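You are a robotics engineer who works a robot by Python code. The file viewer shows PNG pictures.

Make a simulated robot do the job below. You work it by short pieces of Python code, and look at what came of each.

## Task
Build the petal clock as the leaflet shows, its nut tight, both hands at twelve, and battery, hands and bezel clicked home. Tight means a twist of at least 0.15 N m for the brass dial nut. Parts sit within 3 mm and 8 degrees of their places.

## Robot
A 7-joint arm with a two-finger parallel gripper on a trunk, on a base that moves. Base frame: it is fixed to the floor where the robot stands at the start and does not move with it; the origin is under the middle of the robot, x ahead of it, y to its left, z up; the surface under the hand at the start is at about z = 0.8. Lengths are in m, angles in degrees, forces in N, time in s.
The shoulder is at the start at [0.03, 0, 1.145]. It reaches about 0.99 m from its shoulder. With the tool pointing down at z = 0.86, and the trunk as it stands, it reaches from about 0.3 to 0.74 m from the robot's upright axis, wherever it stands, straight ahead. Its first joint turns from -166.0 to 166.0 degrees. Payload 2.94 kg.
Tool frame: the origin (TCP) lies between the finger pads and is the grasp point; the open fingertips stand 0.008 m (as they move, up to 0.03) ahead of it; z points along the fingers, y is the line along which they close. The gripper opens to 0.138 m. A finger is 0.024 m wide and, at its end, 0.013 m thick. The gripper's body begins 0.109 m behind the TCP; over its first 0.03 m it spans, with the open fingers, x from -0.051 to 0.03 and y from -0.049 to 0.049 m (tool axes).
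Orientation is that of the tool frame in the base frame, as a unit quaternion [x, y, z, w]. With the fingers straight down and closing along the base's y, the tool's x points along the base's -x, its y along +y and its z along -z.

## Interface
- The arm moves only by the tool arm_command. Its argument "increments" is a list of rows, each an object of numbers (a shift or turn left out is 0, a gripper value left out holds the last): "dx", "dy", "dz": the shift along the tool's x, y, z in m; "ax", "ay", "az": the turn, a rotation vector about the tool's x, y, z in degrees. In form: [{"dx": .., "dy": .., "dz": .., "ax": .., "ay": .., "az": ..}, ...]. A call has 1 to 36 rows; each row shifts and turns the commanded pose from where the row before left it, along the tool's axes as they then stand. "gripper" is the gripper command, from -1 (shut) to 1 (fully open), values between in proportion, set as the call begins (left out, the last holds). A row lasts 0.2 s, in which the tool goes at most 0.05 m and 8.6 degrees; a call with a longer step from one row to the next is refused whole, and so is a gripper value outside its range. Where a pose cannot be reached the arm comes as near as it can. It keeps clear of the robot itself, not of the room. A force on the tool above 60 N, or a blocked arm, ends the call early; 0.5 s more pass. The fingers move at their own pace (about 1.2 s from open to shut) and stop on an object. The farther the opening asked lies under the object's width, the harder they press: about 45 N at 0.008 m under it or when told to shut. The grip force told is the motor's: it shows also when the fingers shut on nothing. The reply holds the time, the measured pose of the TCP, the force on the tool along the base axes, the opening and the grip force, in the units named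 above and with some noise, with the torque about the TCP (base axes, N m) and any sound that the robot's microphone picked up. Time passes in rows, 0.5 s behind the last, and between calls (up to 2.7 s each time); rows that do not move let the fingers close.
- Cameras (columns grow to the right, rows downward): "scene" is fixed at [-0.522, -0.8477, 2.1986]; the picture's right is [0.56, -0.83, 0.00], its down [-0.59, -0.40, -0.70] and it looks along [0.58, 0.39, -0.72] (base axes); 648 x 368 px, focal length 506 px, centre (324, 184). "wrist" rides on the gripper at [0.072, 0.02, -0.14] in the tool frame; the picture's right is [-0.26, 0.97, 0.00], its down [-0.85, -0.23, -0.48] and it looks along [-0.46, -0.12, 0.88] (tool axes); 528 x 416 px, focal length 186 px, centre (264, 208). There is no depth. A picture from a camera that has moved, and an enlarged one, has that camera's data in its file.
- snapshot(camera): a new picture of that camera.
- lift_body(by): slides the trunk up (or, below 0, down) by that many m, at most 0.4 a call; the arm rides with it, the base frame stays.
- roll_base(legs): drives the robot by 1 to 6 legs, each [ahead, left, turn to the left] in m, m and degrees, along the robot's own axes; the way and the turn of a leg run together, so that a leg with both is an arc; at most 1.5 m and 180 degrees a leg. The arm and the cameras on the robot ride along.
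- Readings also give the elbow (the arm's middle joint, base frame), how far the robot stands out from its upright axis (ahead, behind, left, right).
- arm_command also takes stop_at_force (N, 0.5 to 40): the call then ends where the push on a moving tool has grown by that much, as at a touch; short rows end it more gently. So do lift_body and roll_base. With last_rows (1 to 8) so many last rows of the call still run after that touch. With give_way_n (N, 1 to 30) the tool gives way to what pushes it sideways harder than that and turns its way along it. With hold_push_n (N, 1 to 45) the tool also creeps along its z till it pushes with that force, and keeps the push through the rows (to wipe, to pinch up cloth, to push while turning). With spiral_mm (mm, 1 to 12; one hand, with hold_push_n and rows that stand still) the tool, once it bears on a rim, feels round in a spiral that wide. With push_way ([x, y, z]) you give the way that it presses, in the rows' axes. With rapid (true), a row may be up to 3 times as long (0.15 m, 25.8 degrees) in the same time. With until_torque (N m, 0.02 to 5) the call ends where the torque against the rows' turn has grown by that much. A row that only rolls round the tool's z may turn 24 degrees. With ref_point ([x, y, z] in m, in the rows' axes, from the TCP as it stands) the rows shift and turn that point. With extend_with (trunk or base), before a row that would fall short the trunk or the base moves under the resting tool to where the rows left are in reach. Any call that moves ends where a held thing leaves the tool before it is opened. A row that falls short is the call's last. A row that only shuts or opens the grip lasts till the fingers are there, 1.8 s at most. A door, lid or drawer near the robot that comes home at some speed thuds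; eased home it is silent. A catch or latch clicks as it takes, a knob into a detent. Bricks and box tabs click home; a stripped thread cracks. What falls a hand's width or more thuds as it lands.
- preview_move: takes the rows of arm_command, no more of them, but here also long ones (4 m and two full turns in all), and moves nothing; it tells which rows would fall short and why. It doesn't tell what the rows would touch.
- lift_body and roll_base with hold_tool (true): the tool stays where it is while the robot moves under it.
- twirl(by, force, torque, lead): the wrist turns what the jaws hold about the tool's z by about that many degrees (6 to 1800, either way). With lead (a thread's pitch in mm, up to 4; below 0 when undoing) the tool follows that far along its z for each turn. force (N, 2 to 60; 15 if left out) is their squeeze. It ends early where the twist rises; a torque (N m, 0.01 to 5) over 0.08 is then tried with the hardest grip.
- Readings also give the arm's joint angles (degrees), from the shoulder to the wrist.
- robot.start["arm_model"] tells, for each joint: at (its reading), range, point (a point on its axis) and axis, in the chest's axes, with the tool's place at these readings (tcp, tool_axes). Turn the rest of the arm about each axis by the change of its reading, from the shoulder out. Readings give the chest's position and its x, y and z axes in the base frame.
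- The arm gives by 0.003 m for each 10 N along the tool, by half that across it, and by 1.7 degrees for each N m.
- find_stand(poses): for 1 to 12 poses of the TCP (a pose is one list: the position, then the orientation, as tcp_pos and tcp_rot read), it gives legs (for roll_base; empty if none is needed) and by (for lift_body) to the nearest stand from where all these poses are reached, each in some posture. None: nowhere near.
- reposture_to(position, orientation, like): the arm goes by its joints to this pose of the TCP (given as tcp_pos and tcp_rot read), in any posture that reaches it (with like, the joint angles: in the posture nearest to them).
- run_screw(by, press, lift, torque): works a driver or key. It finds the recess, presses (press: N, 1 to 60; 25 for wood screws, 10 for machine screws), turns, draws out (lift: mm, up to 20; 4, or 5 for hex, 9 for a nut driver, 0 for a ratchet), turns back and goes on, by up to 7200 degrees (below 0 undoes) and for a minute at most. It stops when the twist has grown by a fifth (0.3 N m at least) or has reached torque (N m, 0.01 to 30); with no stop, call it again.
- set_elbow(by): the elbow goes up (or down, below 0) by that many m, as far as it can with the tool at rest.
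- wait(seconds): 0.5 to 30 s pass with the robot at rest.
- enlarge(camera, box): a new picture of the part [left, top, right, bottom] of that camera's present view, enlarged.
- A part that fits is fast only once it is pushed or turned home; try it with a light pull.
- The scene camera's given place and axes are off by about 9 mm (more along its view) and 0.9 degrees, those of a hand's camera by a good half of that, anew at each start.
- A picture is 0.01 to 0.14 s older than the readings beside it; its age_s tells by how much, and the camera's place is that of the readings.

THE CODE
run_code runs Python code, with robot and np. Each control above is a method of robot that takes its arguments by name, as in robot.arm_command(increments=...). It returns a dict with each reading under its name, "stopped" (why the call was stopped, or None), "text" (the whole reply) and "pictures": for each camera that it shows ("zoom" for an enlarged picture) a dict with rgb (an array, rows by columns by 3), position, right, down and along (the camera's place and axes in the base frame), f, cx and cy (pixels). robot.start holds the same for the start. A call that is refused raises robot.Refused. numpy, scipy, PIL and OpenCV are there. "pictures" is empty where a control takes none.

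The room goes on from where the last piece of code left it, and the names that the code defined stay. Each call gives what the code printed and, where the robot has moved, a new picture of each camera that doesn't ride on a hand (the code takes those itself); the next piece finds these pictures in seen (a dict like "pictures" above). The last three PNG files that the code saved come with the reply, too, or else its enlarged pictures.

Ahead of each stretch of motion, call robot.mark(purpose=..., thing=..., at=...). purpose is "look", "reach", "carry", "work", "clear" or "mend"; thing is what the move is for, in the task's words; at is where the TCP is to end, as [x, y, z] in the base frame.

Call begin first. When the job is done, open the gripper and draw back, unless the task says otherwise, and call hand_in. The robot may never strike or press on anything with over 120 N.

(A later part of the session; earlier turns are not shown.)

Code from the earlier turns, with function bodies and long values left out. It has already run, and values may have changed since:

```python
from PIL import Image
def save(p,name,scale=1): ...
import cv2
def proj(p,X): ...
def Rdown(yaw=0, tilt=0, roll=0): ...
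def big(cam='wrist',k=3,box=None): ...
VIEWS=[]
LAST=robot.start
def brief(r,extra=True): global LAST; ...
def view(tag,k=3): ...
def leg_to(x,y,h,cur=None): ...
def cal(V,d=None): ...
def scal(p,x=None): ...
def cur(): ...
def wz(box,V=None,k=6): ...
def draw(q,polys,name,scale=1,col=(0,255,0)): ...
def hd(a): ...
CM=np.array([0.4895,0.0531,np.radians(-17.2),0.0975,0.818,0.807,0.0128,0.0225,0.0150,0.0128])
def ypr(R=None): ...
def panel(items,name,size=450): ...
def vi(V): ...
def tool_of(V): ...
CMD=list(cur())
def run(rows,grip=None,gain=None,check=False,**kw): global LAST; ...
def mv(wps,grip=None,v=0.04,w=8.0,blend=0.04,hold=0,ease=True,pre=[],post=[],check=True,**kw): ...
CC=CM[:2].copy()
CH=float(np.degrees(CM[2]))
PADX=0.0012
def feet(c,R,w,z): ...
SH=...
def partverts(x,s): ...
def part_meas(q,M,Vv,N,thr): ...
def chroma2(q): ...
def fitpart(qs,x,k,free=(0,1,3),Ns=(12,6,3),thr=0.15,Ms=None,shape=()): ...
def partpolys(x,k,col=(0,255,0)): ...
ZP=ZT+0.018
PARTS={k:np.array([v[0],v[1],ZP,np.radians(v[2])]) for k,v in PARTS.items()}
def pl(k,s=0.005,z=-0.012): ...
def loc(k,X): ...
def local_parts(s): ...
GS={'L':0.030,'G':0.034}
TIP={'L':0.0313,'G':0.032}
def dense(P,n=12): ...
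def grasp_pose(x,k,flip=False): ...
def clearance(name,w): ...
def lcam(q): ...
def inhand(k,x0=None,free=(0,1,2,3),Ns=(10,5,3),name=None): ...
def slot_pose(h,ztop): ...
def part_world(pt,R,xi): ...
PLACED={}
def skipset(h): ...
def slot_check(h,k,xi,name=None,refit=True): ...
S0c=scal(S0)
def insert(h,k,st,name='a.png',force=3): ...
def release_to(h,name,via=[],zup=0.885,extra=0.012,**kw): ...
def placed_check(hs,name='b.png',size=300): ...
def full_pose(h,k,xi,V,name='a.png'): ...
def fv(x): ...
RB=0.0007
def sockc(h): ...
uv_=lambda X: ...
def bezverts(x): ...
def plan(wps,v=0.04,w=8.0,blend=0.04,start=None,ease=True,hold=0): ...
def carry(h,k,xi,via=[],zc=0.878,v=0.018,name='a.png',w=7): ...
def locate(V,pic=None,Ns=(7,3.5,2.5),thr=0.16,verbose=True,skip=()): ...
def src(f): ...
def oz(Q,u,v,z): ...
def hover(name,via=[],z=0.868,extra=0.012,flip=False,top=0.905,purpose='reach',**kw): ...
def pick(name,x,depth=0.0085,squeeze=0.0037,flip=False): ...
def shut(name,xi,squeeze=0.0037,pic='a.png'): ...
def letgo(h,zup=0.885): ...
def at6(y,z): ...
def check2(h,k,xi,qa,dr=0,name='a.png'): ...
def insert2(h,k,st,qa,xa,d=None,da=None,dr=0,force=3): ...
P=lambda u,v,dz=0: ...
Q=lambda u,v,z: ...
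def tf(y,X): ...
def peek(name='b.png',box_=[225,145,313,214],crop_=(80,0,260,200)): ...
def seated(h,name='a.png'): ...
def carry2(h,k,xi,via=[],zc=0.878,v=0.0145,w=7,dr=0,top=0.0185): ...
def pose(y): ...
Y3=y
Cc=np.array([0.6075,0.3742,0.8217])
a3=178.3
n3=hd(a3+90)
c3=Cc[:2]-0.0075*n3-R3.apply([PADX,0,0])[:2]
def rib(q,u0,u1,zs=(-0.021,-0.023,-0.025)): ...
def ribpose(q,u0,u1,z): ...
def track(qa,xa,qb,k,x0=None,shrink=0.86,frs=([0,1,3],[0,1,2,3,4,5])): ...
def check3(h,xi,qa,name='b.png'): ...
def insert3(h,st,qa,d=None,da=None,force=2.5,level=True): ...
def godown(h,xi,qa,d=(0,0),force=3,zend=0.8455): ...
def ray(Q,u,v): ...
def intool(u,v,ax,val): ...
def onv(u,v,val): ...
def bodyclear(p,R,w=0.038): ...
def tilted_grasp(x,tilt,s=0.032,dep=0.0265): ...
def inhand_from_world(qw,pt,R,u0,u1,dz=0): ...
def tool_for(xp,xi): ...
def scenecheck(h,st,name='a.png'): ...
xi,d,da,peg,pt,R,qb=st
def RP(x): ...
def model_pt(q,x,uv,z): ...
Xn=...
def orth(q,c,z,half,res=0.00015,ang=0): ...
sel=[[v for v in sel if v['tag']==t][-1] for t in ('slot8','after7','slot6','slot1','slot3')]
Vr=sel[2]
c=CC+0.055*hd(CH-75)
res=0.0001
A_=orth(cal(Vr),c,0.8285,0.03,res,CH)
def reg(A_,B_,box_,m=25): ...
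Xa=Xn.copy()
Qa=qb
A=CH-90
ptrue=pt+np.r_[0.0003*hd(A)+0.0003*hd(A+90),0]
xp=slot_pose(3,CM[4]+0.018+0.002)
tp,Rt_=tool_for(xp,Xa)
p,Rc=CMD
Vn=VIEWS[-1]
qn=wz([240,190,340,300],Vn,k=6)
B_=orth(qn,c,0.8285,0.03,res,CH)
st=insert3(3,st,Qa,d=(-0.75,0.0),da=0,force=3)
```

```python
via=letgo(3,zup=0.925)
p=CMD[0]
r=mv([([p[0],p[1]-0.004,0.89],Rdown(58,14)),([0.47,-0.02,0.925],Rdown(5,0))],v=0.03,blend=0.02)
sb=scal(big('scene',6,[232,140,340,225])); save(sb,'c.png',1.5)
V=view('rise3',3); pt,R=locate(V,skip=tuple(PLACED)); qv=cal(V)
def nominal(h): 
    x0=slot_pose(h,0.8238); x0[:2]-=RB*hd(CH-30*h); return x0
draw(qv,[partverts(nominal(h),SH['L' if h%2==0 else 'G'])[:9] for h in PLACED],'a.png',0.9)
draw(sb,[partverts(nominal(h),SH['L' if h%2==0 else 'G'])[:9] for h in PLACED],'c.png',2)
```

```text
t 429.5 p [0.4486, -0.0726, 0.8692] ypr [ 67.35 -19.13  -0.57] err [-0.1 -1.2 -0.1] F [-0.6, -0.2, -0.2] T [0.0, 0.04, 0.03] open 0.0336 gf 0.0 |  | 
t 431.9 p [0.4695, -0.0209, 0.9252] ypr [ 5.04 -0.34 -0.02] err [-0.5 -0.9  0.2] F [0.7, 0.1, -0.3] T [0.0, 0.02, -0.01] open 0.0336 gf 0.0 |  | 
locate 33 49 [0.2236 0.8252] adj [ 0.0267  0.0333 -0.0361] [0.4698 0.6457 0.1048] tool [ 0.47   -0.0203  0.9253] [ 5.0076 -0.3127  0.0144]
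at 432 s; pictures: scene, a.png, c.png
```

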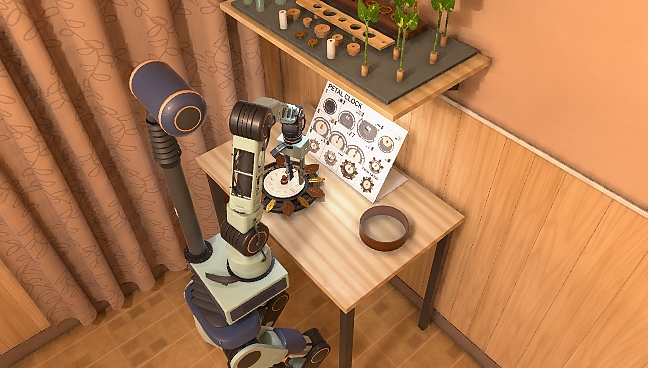

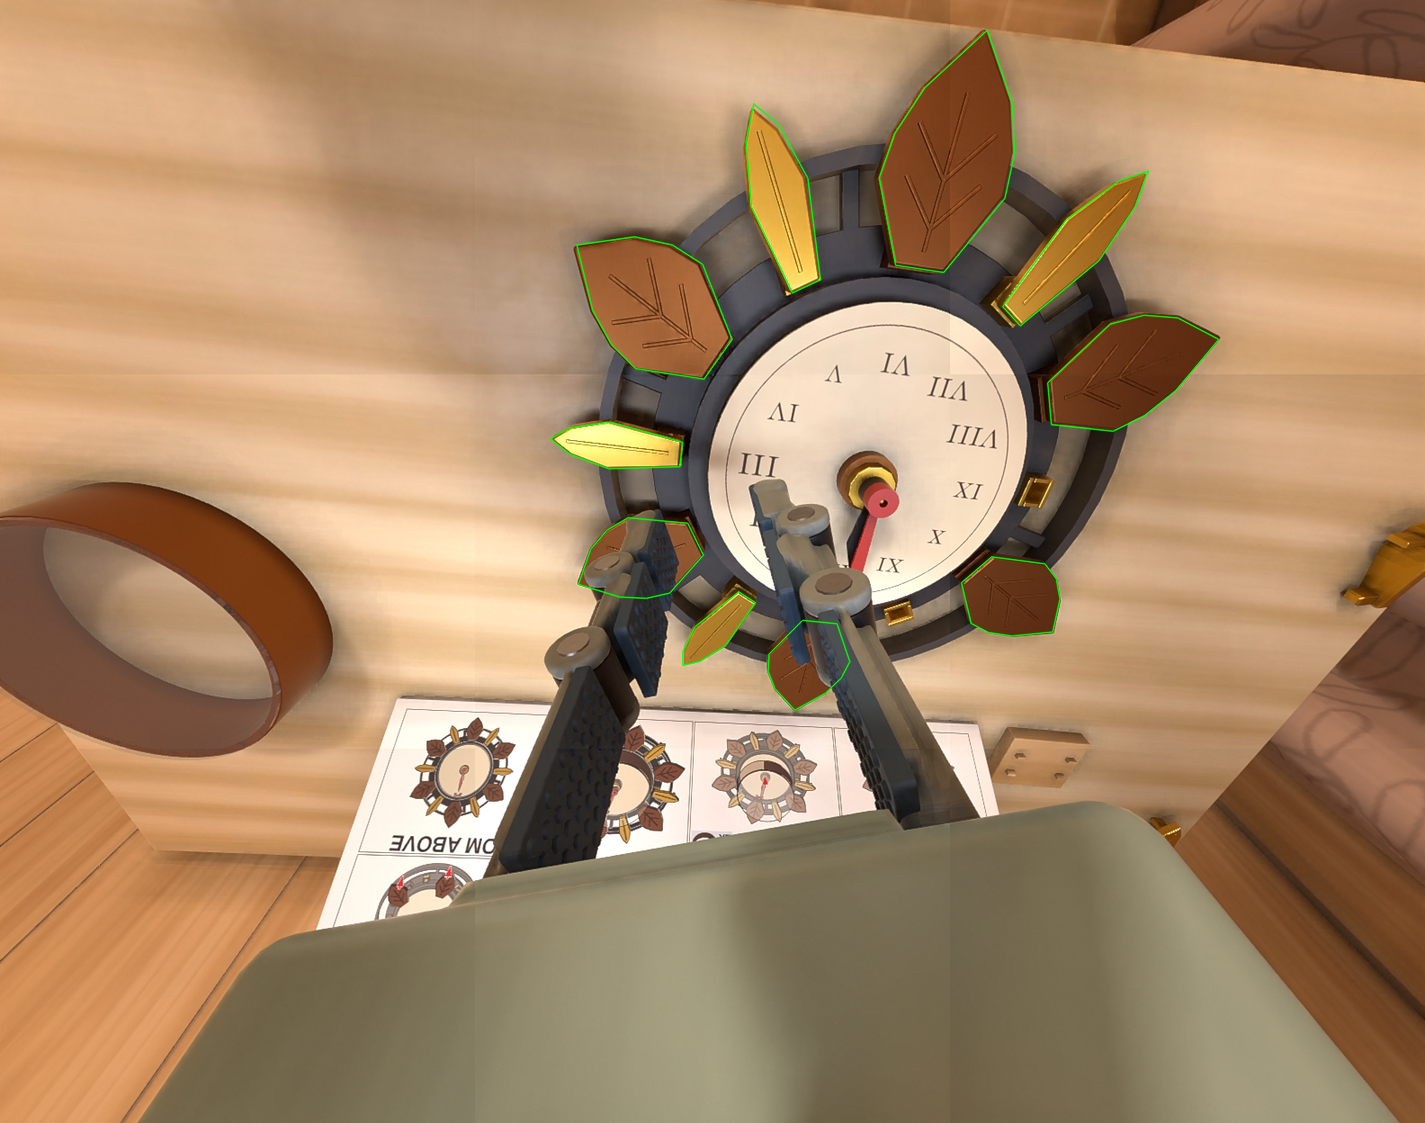

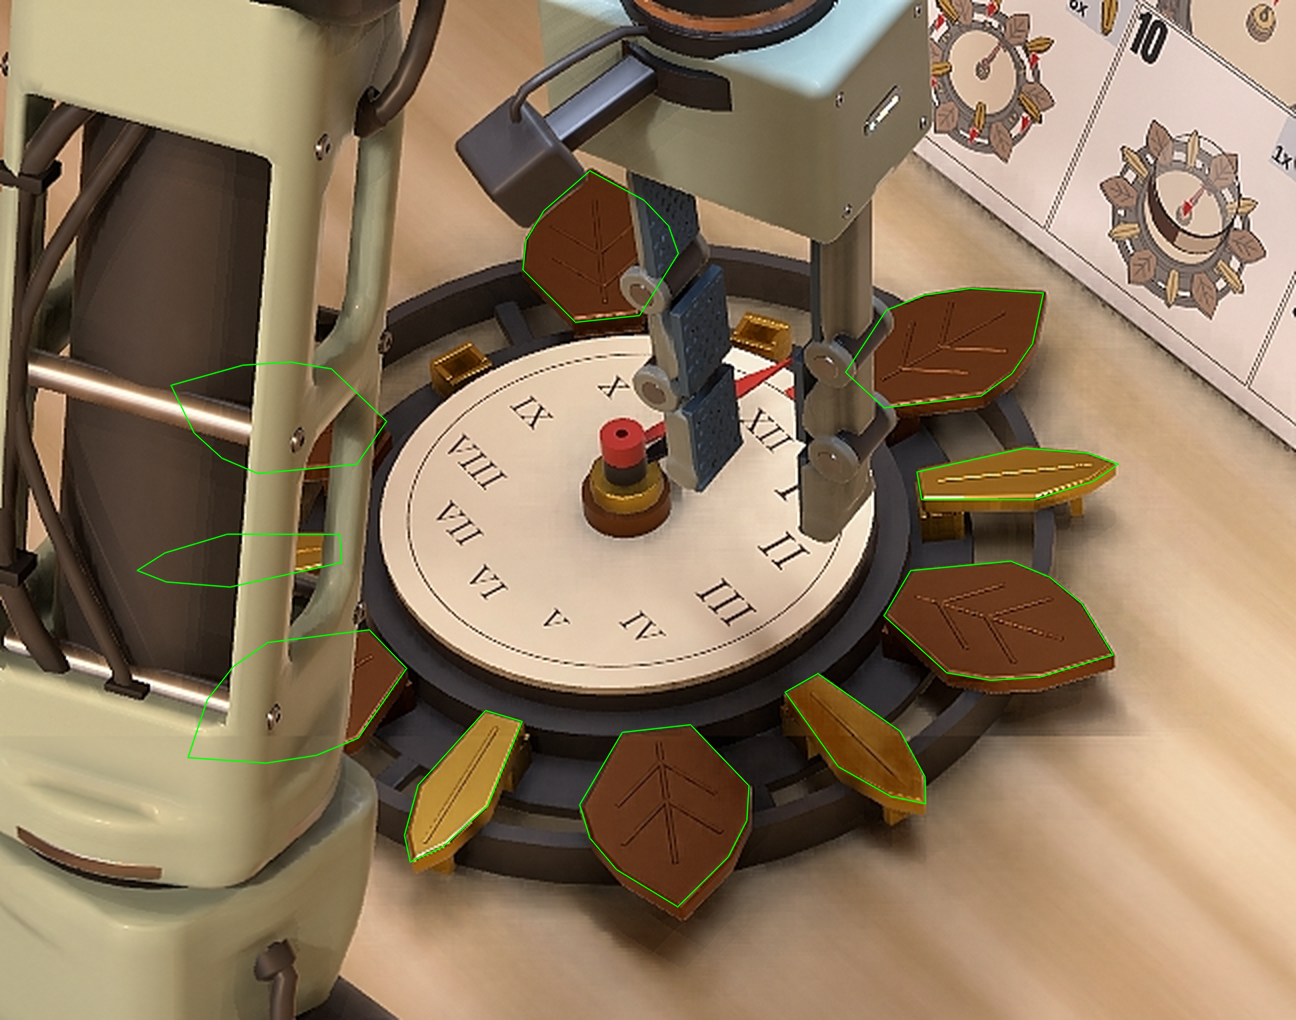

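```python
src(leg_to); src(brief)
c4,R4=grasp_pose(PARTS['G4'],'G',True)
poses=[[*c4,0.84,*R4.as_quat()],[*c4,0.868,*R4.as_quat()],[*c3,0.854,*Rdown(-1.7).as_quat()],[0.528,0.173,0.85,*Rdown(-107.7).as_quat()],[0.612,0.08,0.85,*Rdown(-167.7).as_quat()]]
print(robot.find_stand(poses=[[float(a) for a in p_] for p_ in poses])['text'])
print(leg_to(0.156,0.221,-14), c4, np.linalg.norm(c4-[0.156,0.221]))
```

```text
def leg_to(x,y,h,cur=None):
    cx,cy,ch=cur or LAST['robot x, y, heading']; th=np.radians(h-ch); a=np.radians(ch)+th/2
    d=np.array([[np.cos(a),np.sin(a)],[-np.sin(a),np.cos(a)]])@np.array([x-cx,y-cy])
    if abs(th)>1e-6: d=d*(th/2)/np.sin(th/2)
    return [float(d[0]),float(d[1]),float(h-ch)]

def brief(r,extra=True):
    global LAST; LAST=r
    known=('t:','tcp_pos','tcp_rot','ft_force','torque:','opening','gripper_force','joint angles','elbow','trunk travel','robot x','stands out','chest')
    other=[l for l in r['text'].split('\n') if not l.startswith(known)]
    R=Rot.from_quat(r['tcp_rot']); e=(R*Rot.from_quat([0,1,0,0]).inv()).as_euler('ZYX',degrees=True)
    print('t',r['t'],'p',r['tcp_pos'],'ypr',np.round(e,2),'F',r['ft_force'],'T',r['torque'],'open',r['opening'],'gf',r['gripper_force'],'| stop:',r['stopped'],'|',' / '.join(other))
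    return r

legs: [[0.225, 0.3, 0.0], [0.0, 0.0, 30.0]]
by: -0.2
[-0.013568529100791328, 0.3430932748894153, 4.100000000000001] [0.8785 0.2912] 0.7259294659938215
at 432 s; pictures: scene
```

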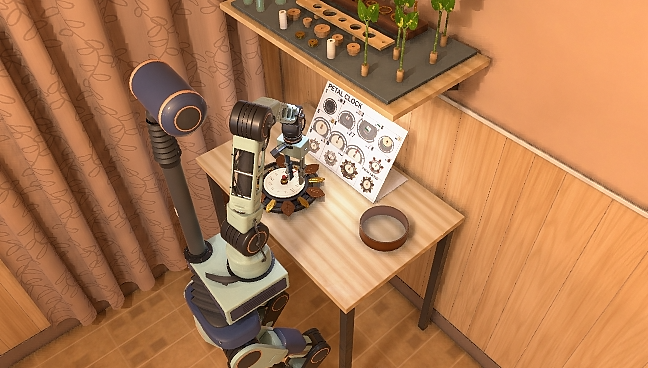

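```python
robot.mark(purpose='reach',thing='gold petal lying on its side',at=[0.545,0.34,0.925])
r=brief(robot.roll_base(legs=[leg_to(0.163,0.226,-14)])); CMD[:]=list(cur()); print(r['robot x, y, heading'])
V=view('L stand',2); save(V,'a.png')
```

```text
t 435.5 p [0.5503, 0.3475, 0.9246] ypr [ 9.29  0.12 -0.1 ] F [1.3, -0.3, 0.3] T [0.01, 0.0, 0.0] open 0.0336 gf 0.0 | stop: None | 
[0.1571, 0.2291, -13.6]
at 436 s; pictures: scene, a.png
```

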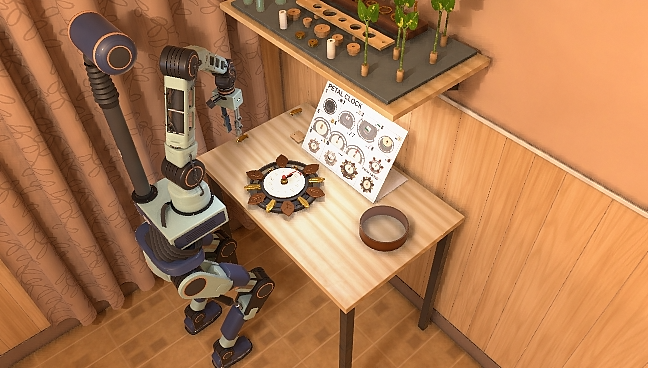

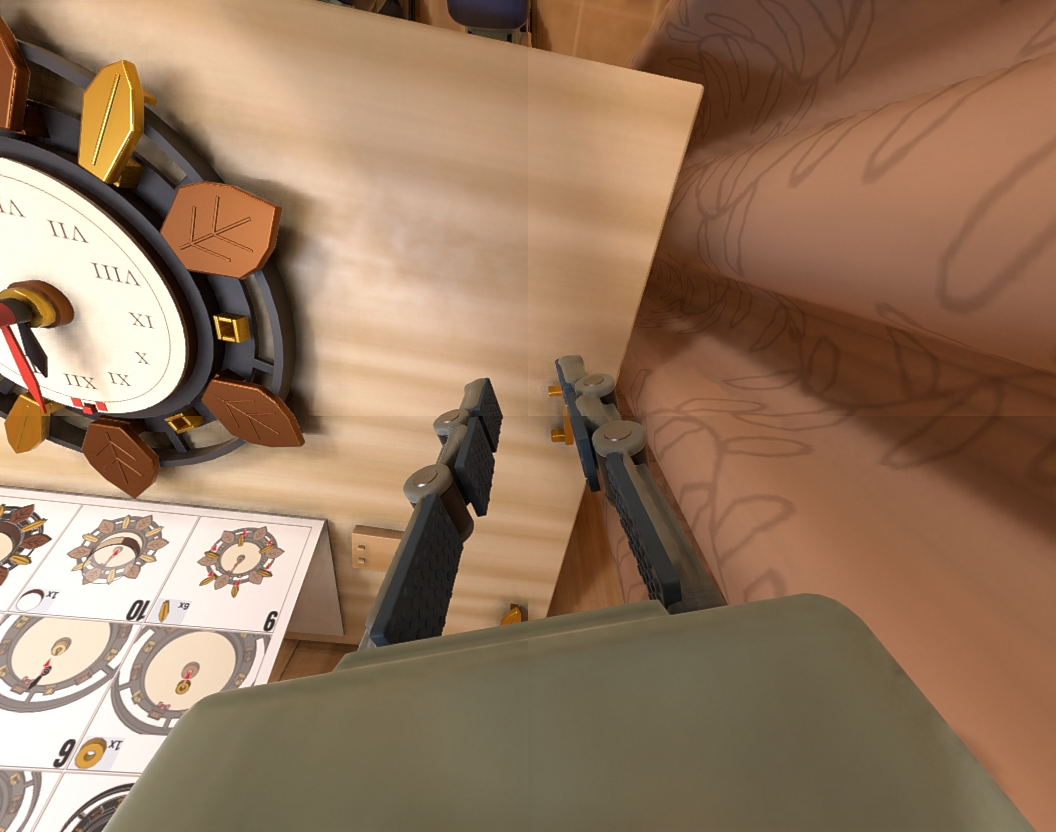

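```python
R3=Rdown(a3-180); c3=Cc[:2]-0.0075*n3-R3.apply([PADX,0,0])[:2]
robot.mark(purpose='mend',thing='gold petal lying on its side',at=[*c3,0.854])
r=mv([([*c3,0.885],R3),([*c3,0.863],R3)],grip=0.002,v=0.02,blend=0.02,hold=1)
V=view('side',k=1); qq=wz([225,140,313,244],k=6); pt,R=tool_of(V)
Yc=Y3.copy(); Yc[4]=np.radians(-8.9); Yc[5]=np.radians(90); Yc[:3]+=Cc-(pose(Yc).apply([.0353,.012,-.003])+Yc[:3])
Vv=pose(Yc).apply(local_parts(SH['G']))+Yc[:3]
u=proj(S0c,Cc); sb=scal(big('scene',6,[*(u-14),*(u+14)]))
pol=[Vv[:9],Vv[9:18],(Vv[22:26],(255,0,255))]+feet(pt+R.apply([PADX,0,0]),R,0.002,0.8217)
panel([(qq,Cc,0.05,pol),(sb,Cc,0.05,pol)],'a.png',750)
```

```text
t 437.4 p [0.6093, 0.3827, 0.8631] ypr [-1.38  0.    0.23] err [0.4 1.  0.1] F [-0.5, -0.8, 0.4] T [-0.04, -0.02, -0.04] open 0.0 gf 31.2 |  |
at 437 s; pictures: scene, a.png
```

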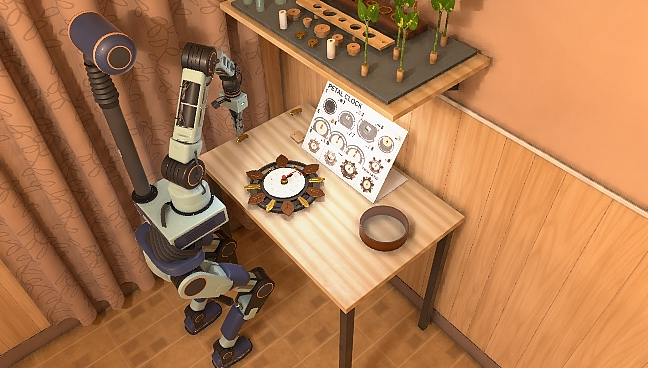

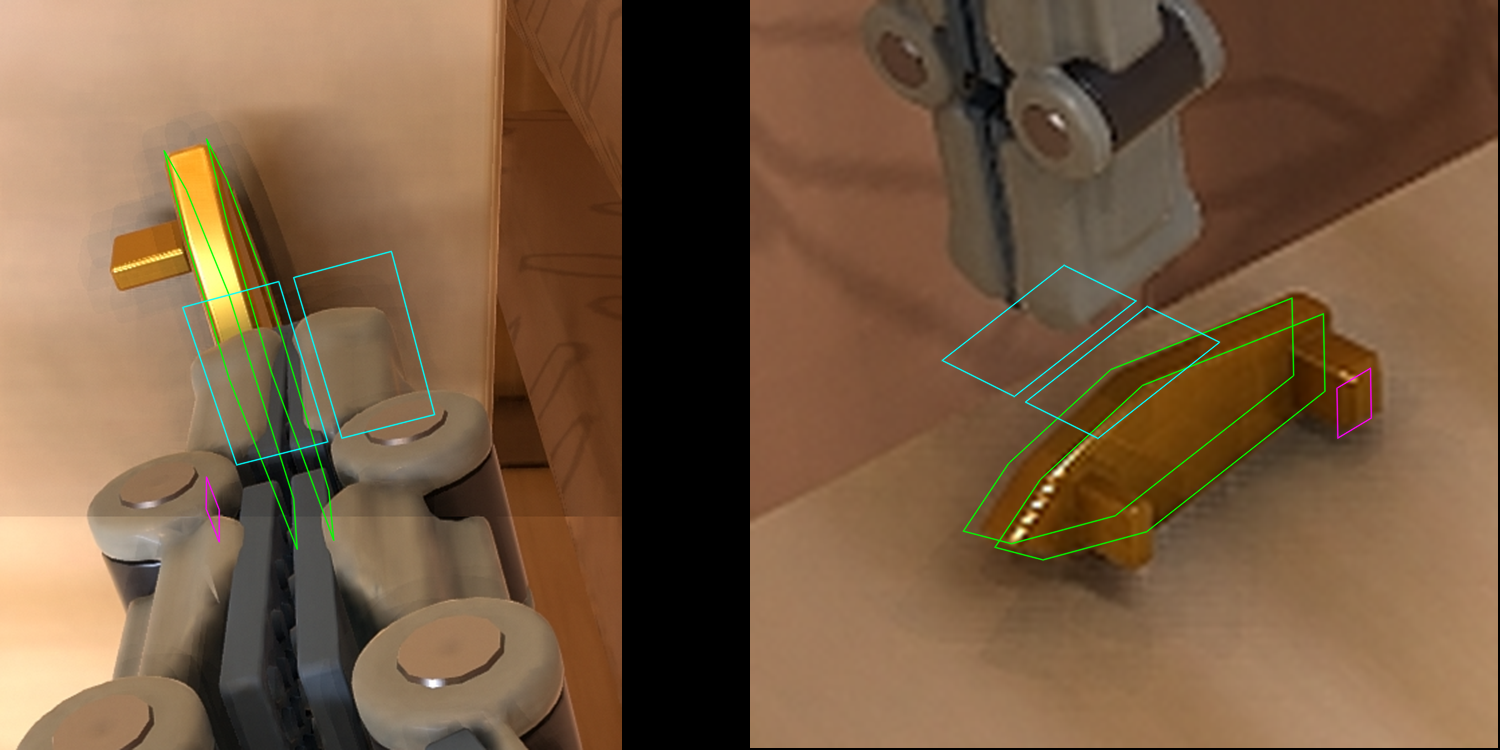

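```python
p,Rc=CMD; sh=np.r_[0.001*n3,0]
r=mv([(p+sh-[0,0,0.004],Rc),(p+sh-[0,0,0.013],Rc)],v=0.0015,blend=0,ease=False,stop_at_force=2.5,gain=0)
def look3(name='a.png'):
    V=view('roll',k=1); qq=wz([225,140,313,244],V,k=6); pt,R=tool_of(V); c=pt+[0,0,-0.04]
    u=proj(S0c,c); sb=scal(big('scene',6,[*(u-14),*(u+14)])); panel([(qq,c,0.05,[]),(sb,c,0.05,[])],name,750); return qq,sb
qq,sb=look3()
```

```text
t 439.5 p [0.6094, 0.3814, 0.8498] ypr [-1.83  0.    0.23] err [ 0.4  0.4 -0.2] F [-0.7, 0.1, -0.2] T [-0.01, 0.03, 0.0] open 0.0 gf 31.3 |  |
at 440 s; pictures: scene, a.png
```

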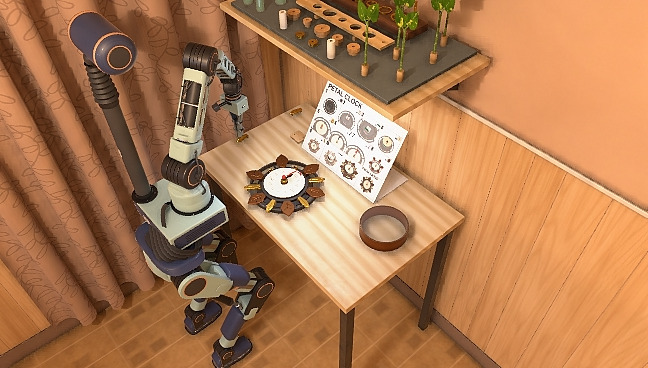

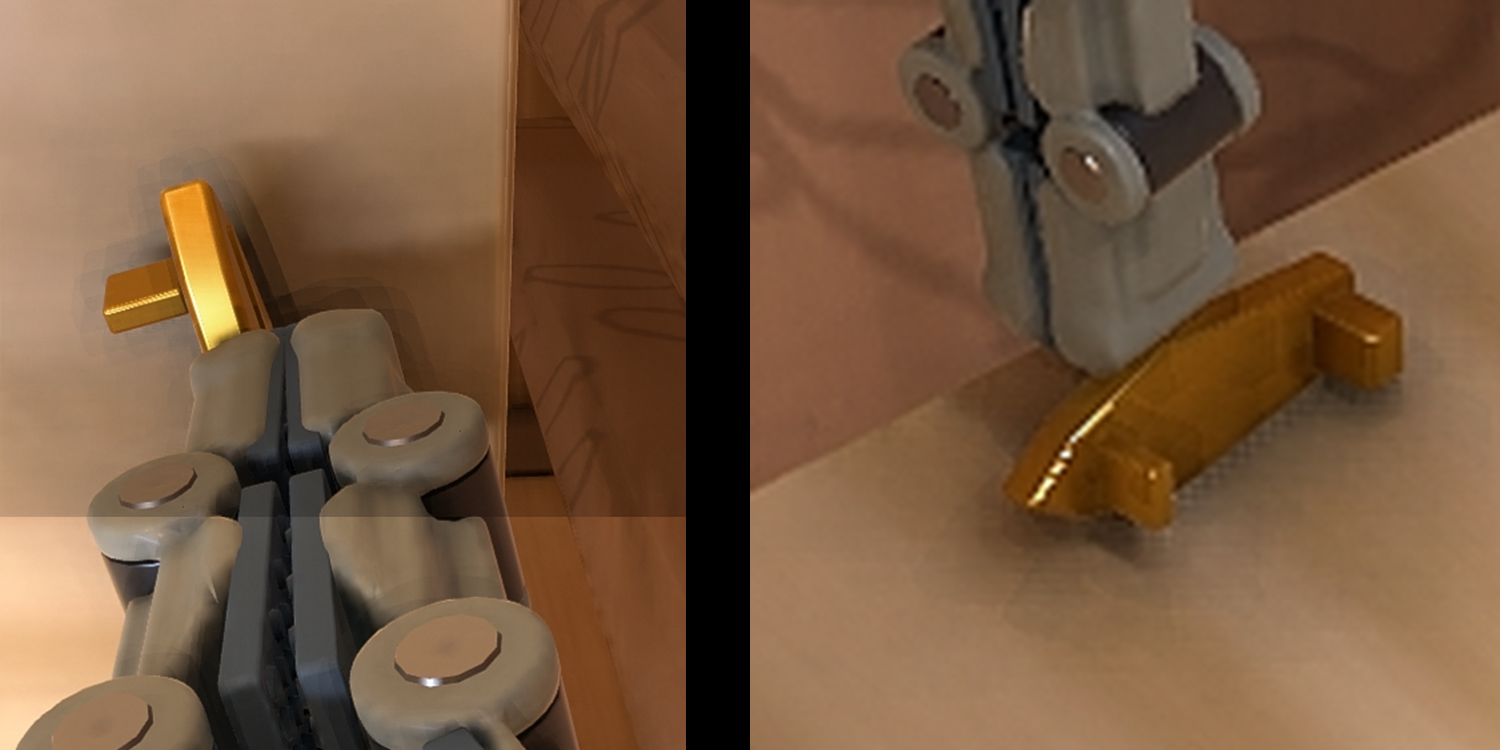

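```python
p,Rc=CMD
r=mv([(p-[0,0,0.004],Rc)],v=0.0008,blend=0,ease=False,stop_at_force=2.5,gain=0)
qq,sb=look3()
```

```text
t 440.6 p [0.6094, 0.3814, 0.8497] ypr [-1.83  0.    0.23] err [0.4 0.4 0. ] F [-0.2, -0.3, -0.7] T [0.0, -0.01, 0.0] open 0.0 gf 31.5 | stopped in row 3: the force on the tool changed by as much a |
at 441 s; pictures: scene, a.png
```

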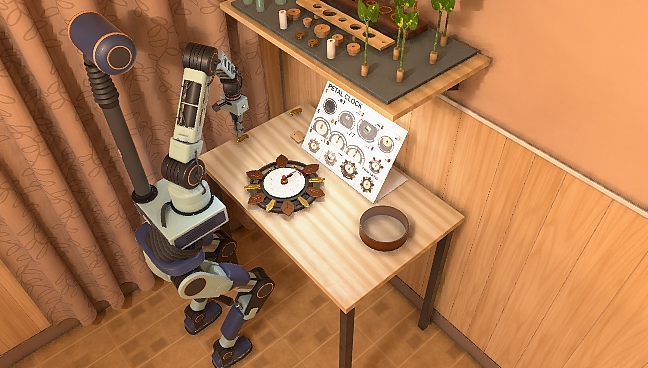

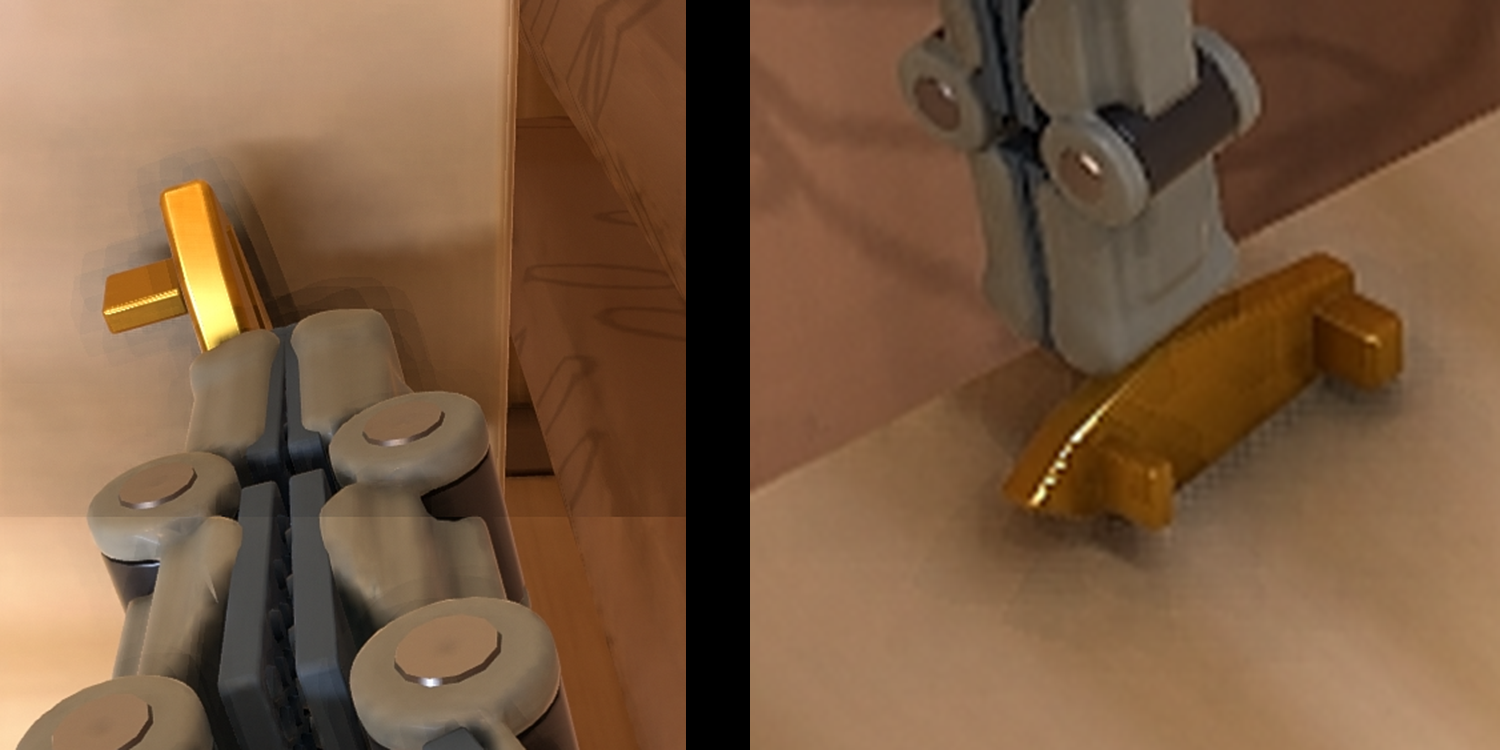

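```python
p,Rc=CMD; dl=Rc.inv().apply(np.r_[n3,0])
steps=[1,1.5]+[2]*11+[1.5,1.5,1.2,1,0.8]; print(sum(steps))
rows=[dict(dx=0.0)]+[dict(dx=float(dl[0]*s/1000),dy=float(dl[1]*s/1000),dz=0.0) for s in steps]+[dict(dx=0.0)]
robot.mark(purpose='mend',thing='gold petal lying on its side',at=[*(p[:2]+0.0305*n3),0.847])
r=brief(robot.arm_command(increments=rows,hold_push_n=3.5)); CMD[:]=list(cur())
qq,sb=look3()
```

```text
30.5
t 444.9 p [0.6082, 0.3511, 0.8434] ypr [-1.83  0.    0.23] F [0.1, 1.2, 3.4] T [-0.01, 0.01, -0.04] open 0.0 gf 39.1 | stop: None | joints allow a turn about the tool's z of: [210.0, -240.0]
at 445 s; pictures: scene, a.png
```

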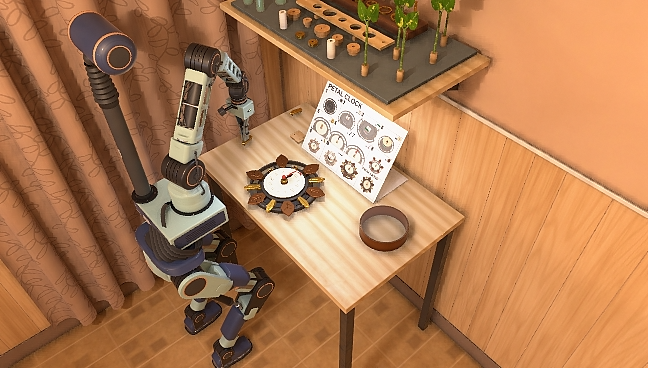

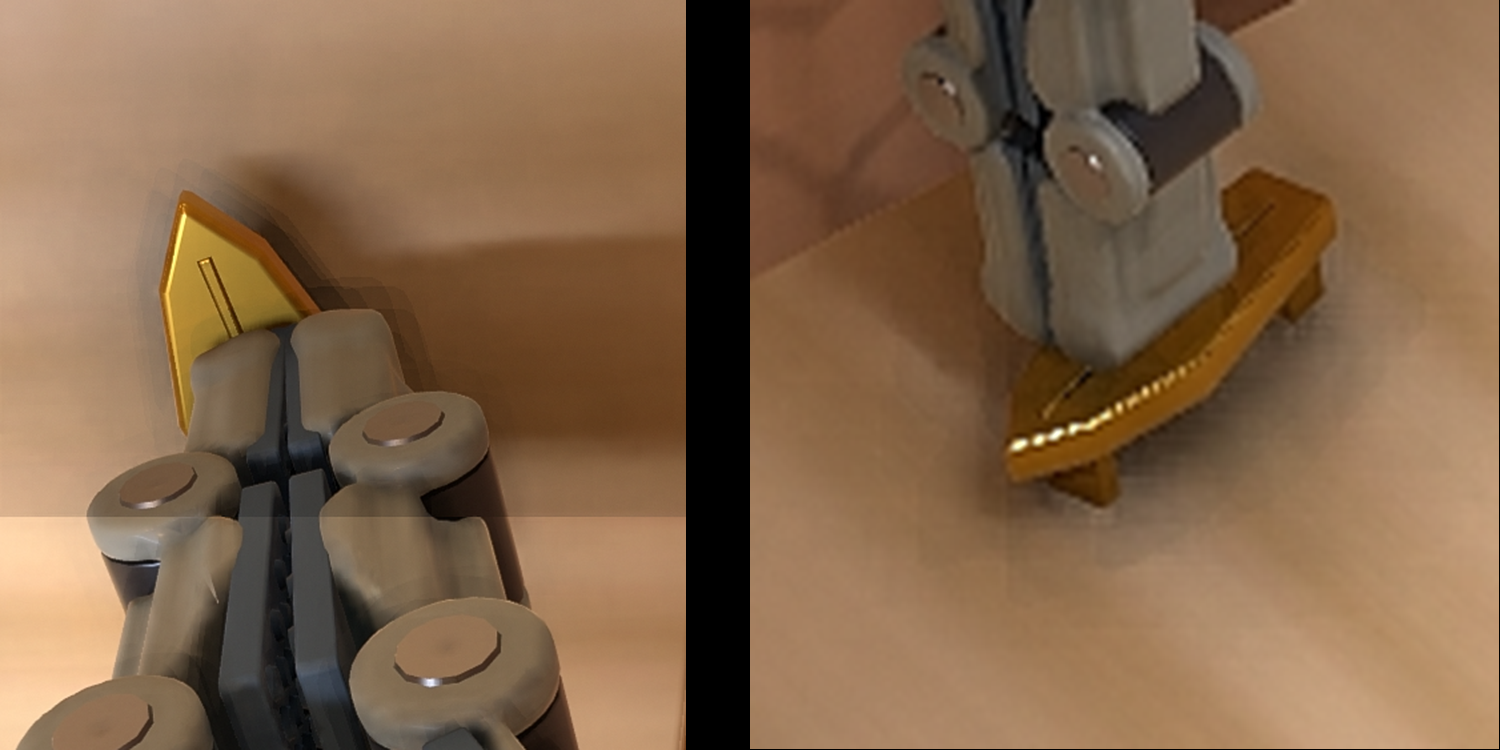

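```python
p,Rc=CMD
robot.mark(purpose='reach',thing='gold petal',at=[p[0],p[1]-0.005,0.84])
r=mv([(p+[0,0,0.010],Rc)],v=0.005,ease=False,gain=0)
p=CMD[0]
r=mv([([p[0],p[1]-0.005,0.86],Rc)],v=0.004,ease=False,grip=0.037,hold=1)
V=view('over G3',k=1); q=wz([195,120,355,275],k=5); u=proj(S0c,[0.608,0.346,0.815]); sb=scal(big('scene',6,[*(u-14),*(u+14)]))
x0=np.array([0.642,0.346,ZP,np.radians(177)]); o=fitpart([q],x0,'G',Ns=(20,14,7,3)); print(o[0],np.degrees(o[0][3]),o[2:]); x=o[0]
o6=fitpart([q,sb],np.r_[x,0,0],'G',free=range(6),Ns=(7,3)); print(o6[0][:3],np.degrees(o6[0][3:]),o6[2:])
panel([(q,x[:3]+np.r_[0.03*hd(177),0],0.05,partpolys(x,'G')),(sb,x[:3]+np.r_[0.03*hd(177),0],0.05,partpolys(x,'G'))],'a.png',700)
```

```text
t 445.8 p [0.6096, 0.3504, 0.852] ypr [-1.83  0.    0.23] err [ 1.4 -0.7 -1.4] F [-0.4, 0.2, 0.7] T [-0.02, 0.0, 0.03] open 0.0 gf 31.5 |  | 
t 446.7 p [0.6079, 0.3458, 0.8589] ypr [-1.83  0.    0.23] err [-0.3 -0.3 -1.1] F [0.2, 0.1, -0.2] T [0.01, 0.0, 0.0] open 0.0367 gf 0.0 |  | 
[0.6406 0.3472 0.8157 3.1987] 183.27220328592543 ([145], 0.54)
[0.6408 0.3469 0.8134] [183.068   -1.5003  -2.1485] ([156, 20], 0.43)
at 447 s; pictures: scene, a.png
```

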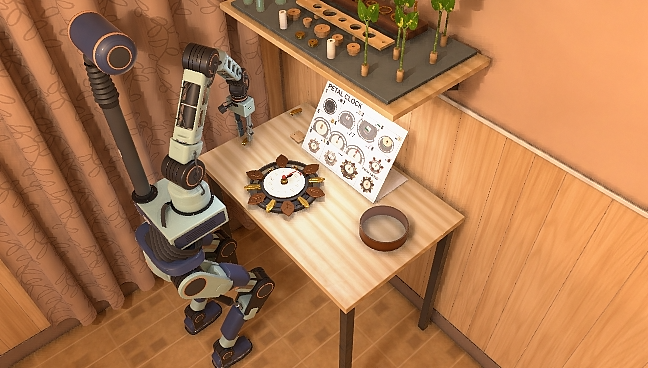

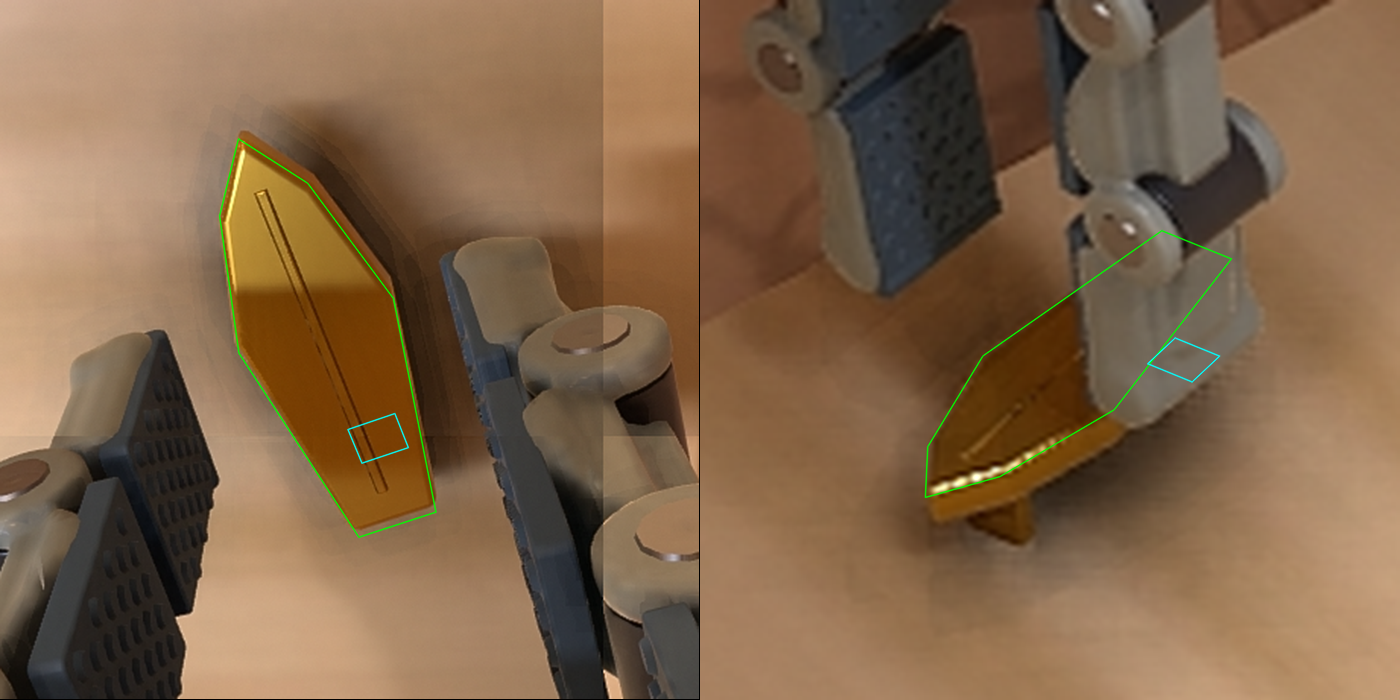

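```python
PARTS['G3']=x.copy()
c,R=grasp_pose(x,'G',True); z=ZP-0.0078+TIP['G']
r=mv([([*c,z+0.011],R),([*c,z],R)],v=0.006,w=4,blend=0.004,hold=1)
xi,q=inhand('G',np.array([GS['G']-PADX,0,-0.027,np.pi,0,0]))
zk=ZP-LAST['tcp_pos'][2]; print('kinematic z',zk)
if abs(xi[1])<0.004 and abs(zk+0.0238)<0.002:
    r=run([dict(dz=0.0)],grip=0.015); PARTS.pop('G3'); xi,q=inhand('G',xi); print(ZP-LAST['tcp_pos'][2])
Image.fromarray(np.asarray(q['rgb'])[130:530,170:440]).resize((810,1200),Image.LANCZOS).save('b.png')
```

```text
t 448.0 p [0.6072, 0.3458, 0.8398] ypr [ 3.32 -0.11 -0.12] err [-0.7  0.5 -0.1] F [0.2, -0.1, 0.5] T [0.01, 0.01, 0.02] open 0.0367 gf 0.1 |  | 
in hand mm [ 33.42   0.53 -26.36] deg [180.56   0.     0.  ] ([166], 0.48)
kinematic z -0.02410000000000001
t 449.2 p [0.6072, 0.3458, 0.8397] ypr [ 3.32 -0.11 -0.12] err [-0.5  0.4 -0.2] F [-0.2, -0.1, -0.1] T [-0.02, 0.0, -0.03] open 0.024 gf 44.0 |  | mean force: [-0.12, 0.11, -0.09]
in hand mm [ 34.08  -0.53 -27.24] deg [180.09   0.     0.  ] ([146], 0.76)
-0.02400000000000002
at 449 s; pictures: scene, b.png
```

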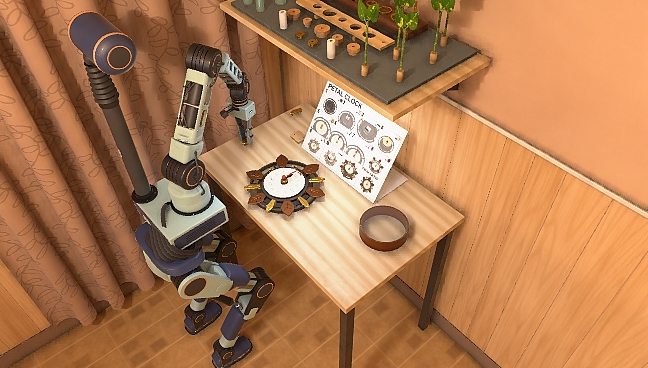

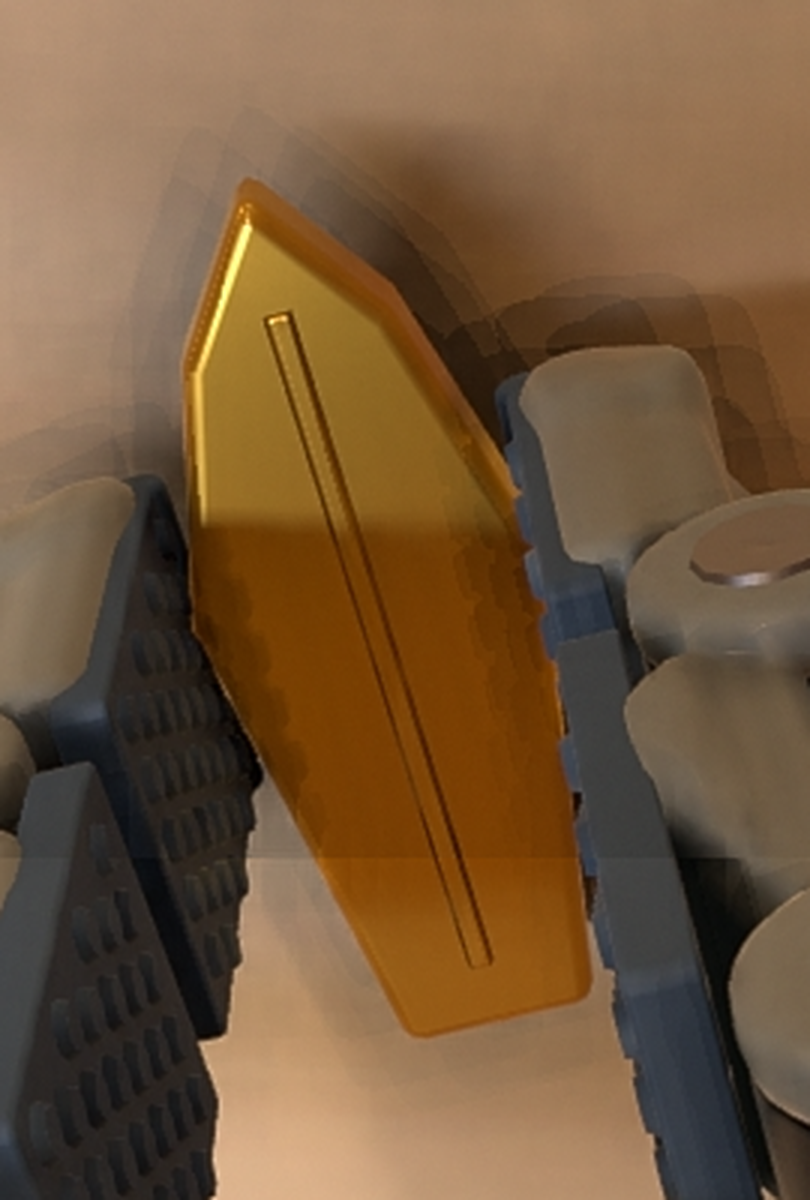

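```python
Xa=ribpose(q,(483,966),(277,315),-0.0238); Qa=q
p=CMD[0]
carry2(9,'G',Xa,via=[([p[0]-0.001,p[1]-0.003,0.849],None),([0.585,0.30,0.853],Rdown(-28)),([0.555,0.235,0.872],Rdown(-75))],zc=0.872,v=0.012,w=6,dr=-RB,top=0.0215)
st=check3(9,Xa,Qa); scenecheck(9,st)
```

```text
rib [26.86  0.18] len 49.91 yaw -179.63
26 rows
t 454.5 p [0.5284, 0.1718, 0.864] ypr [-107.82   -0.23    0.12] err [ 1.2 -0.3  0.9] F [-0.3, -0.3, 0.1] T [0.03, -0.01, -0.01] open 0.024 gf 44.2 |  | 
locate 35 18 [0.5892 1.0898] adj [ 0.048   0.0181 -0.0363] [ 0.1373 -0.7921 -0.8128] tool [0.5285 0.171  0.8632] [-107.8553   -0.1875    0.0858]
track mm [ 33.06   0.23 -23.8 ] deg [-179.64    0.      0.  ] ncc 0.831
track mm [ 33.19   0.25 -24.37] deg [-179.62   -0.23   -0.74] ncc 0.835
peg: to go radial 0.82 lateral 1.84 mm, turn -0.24 deg, peg bottom above socket 3.6 mm
peg: to go radial 0.83 lateral 1.83 mm, turn -0.25 deg, peg bottom above socket 3.6 mm
at 455 s; pictures: scene, b.png, a.png
```

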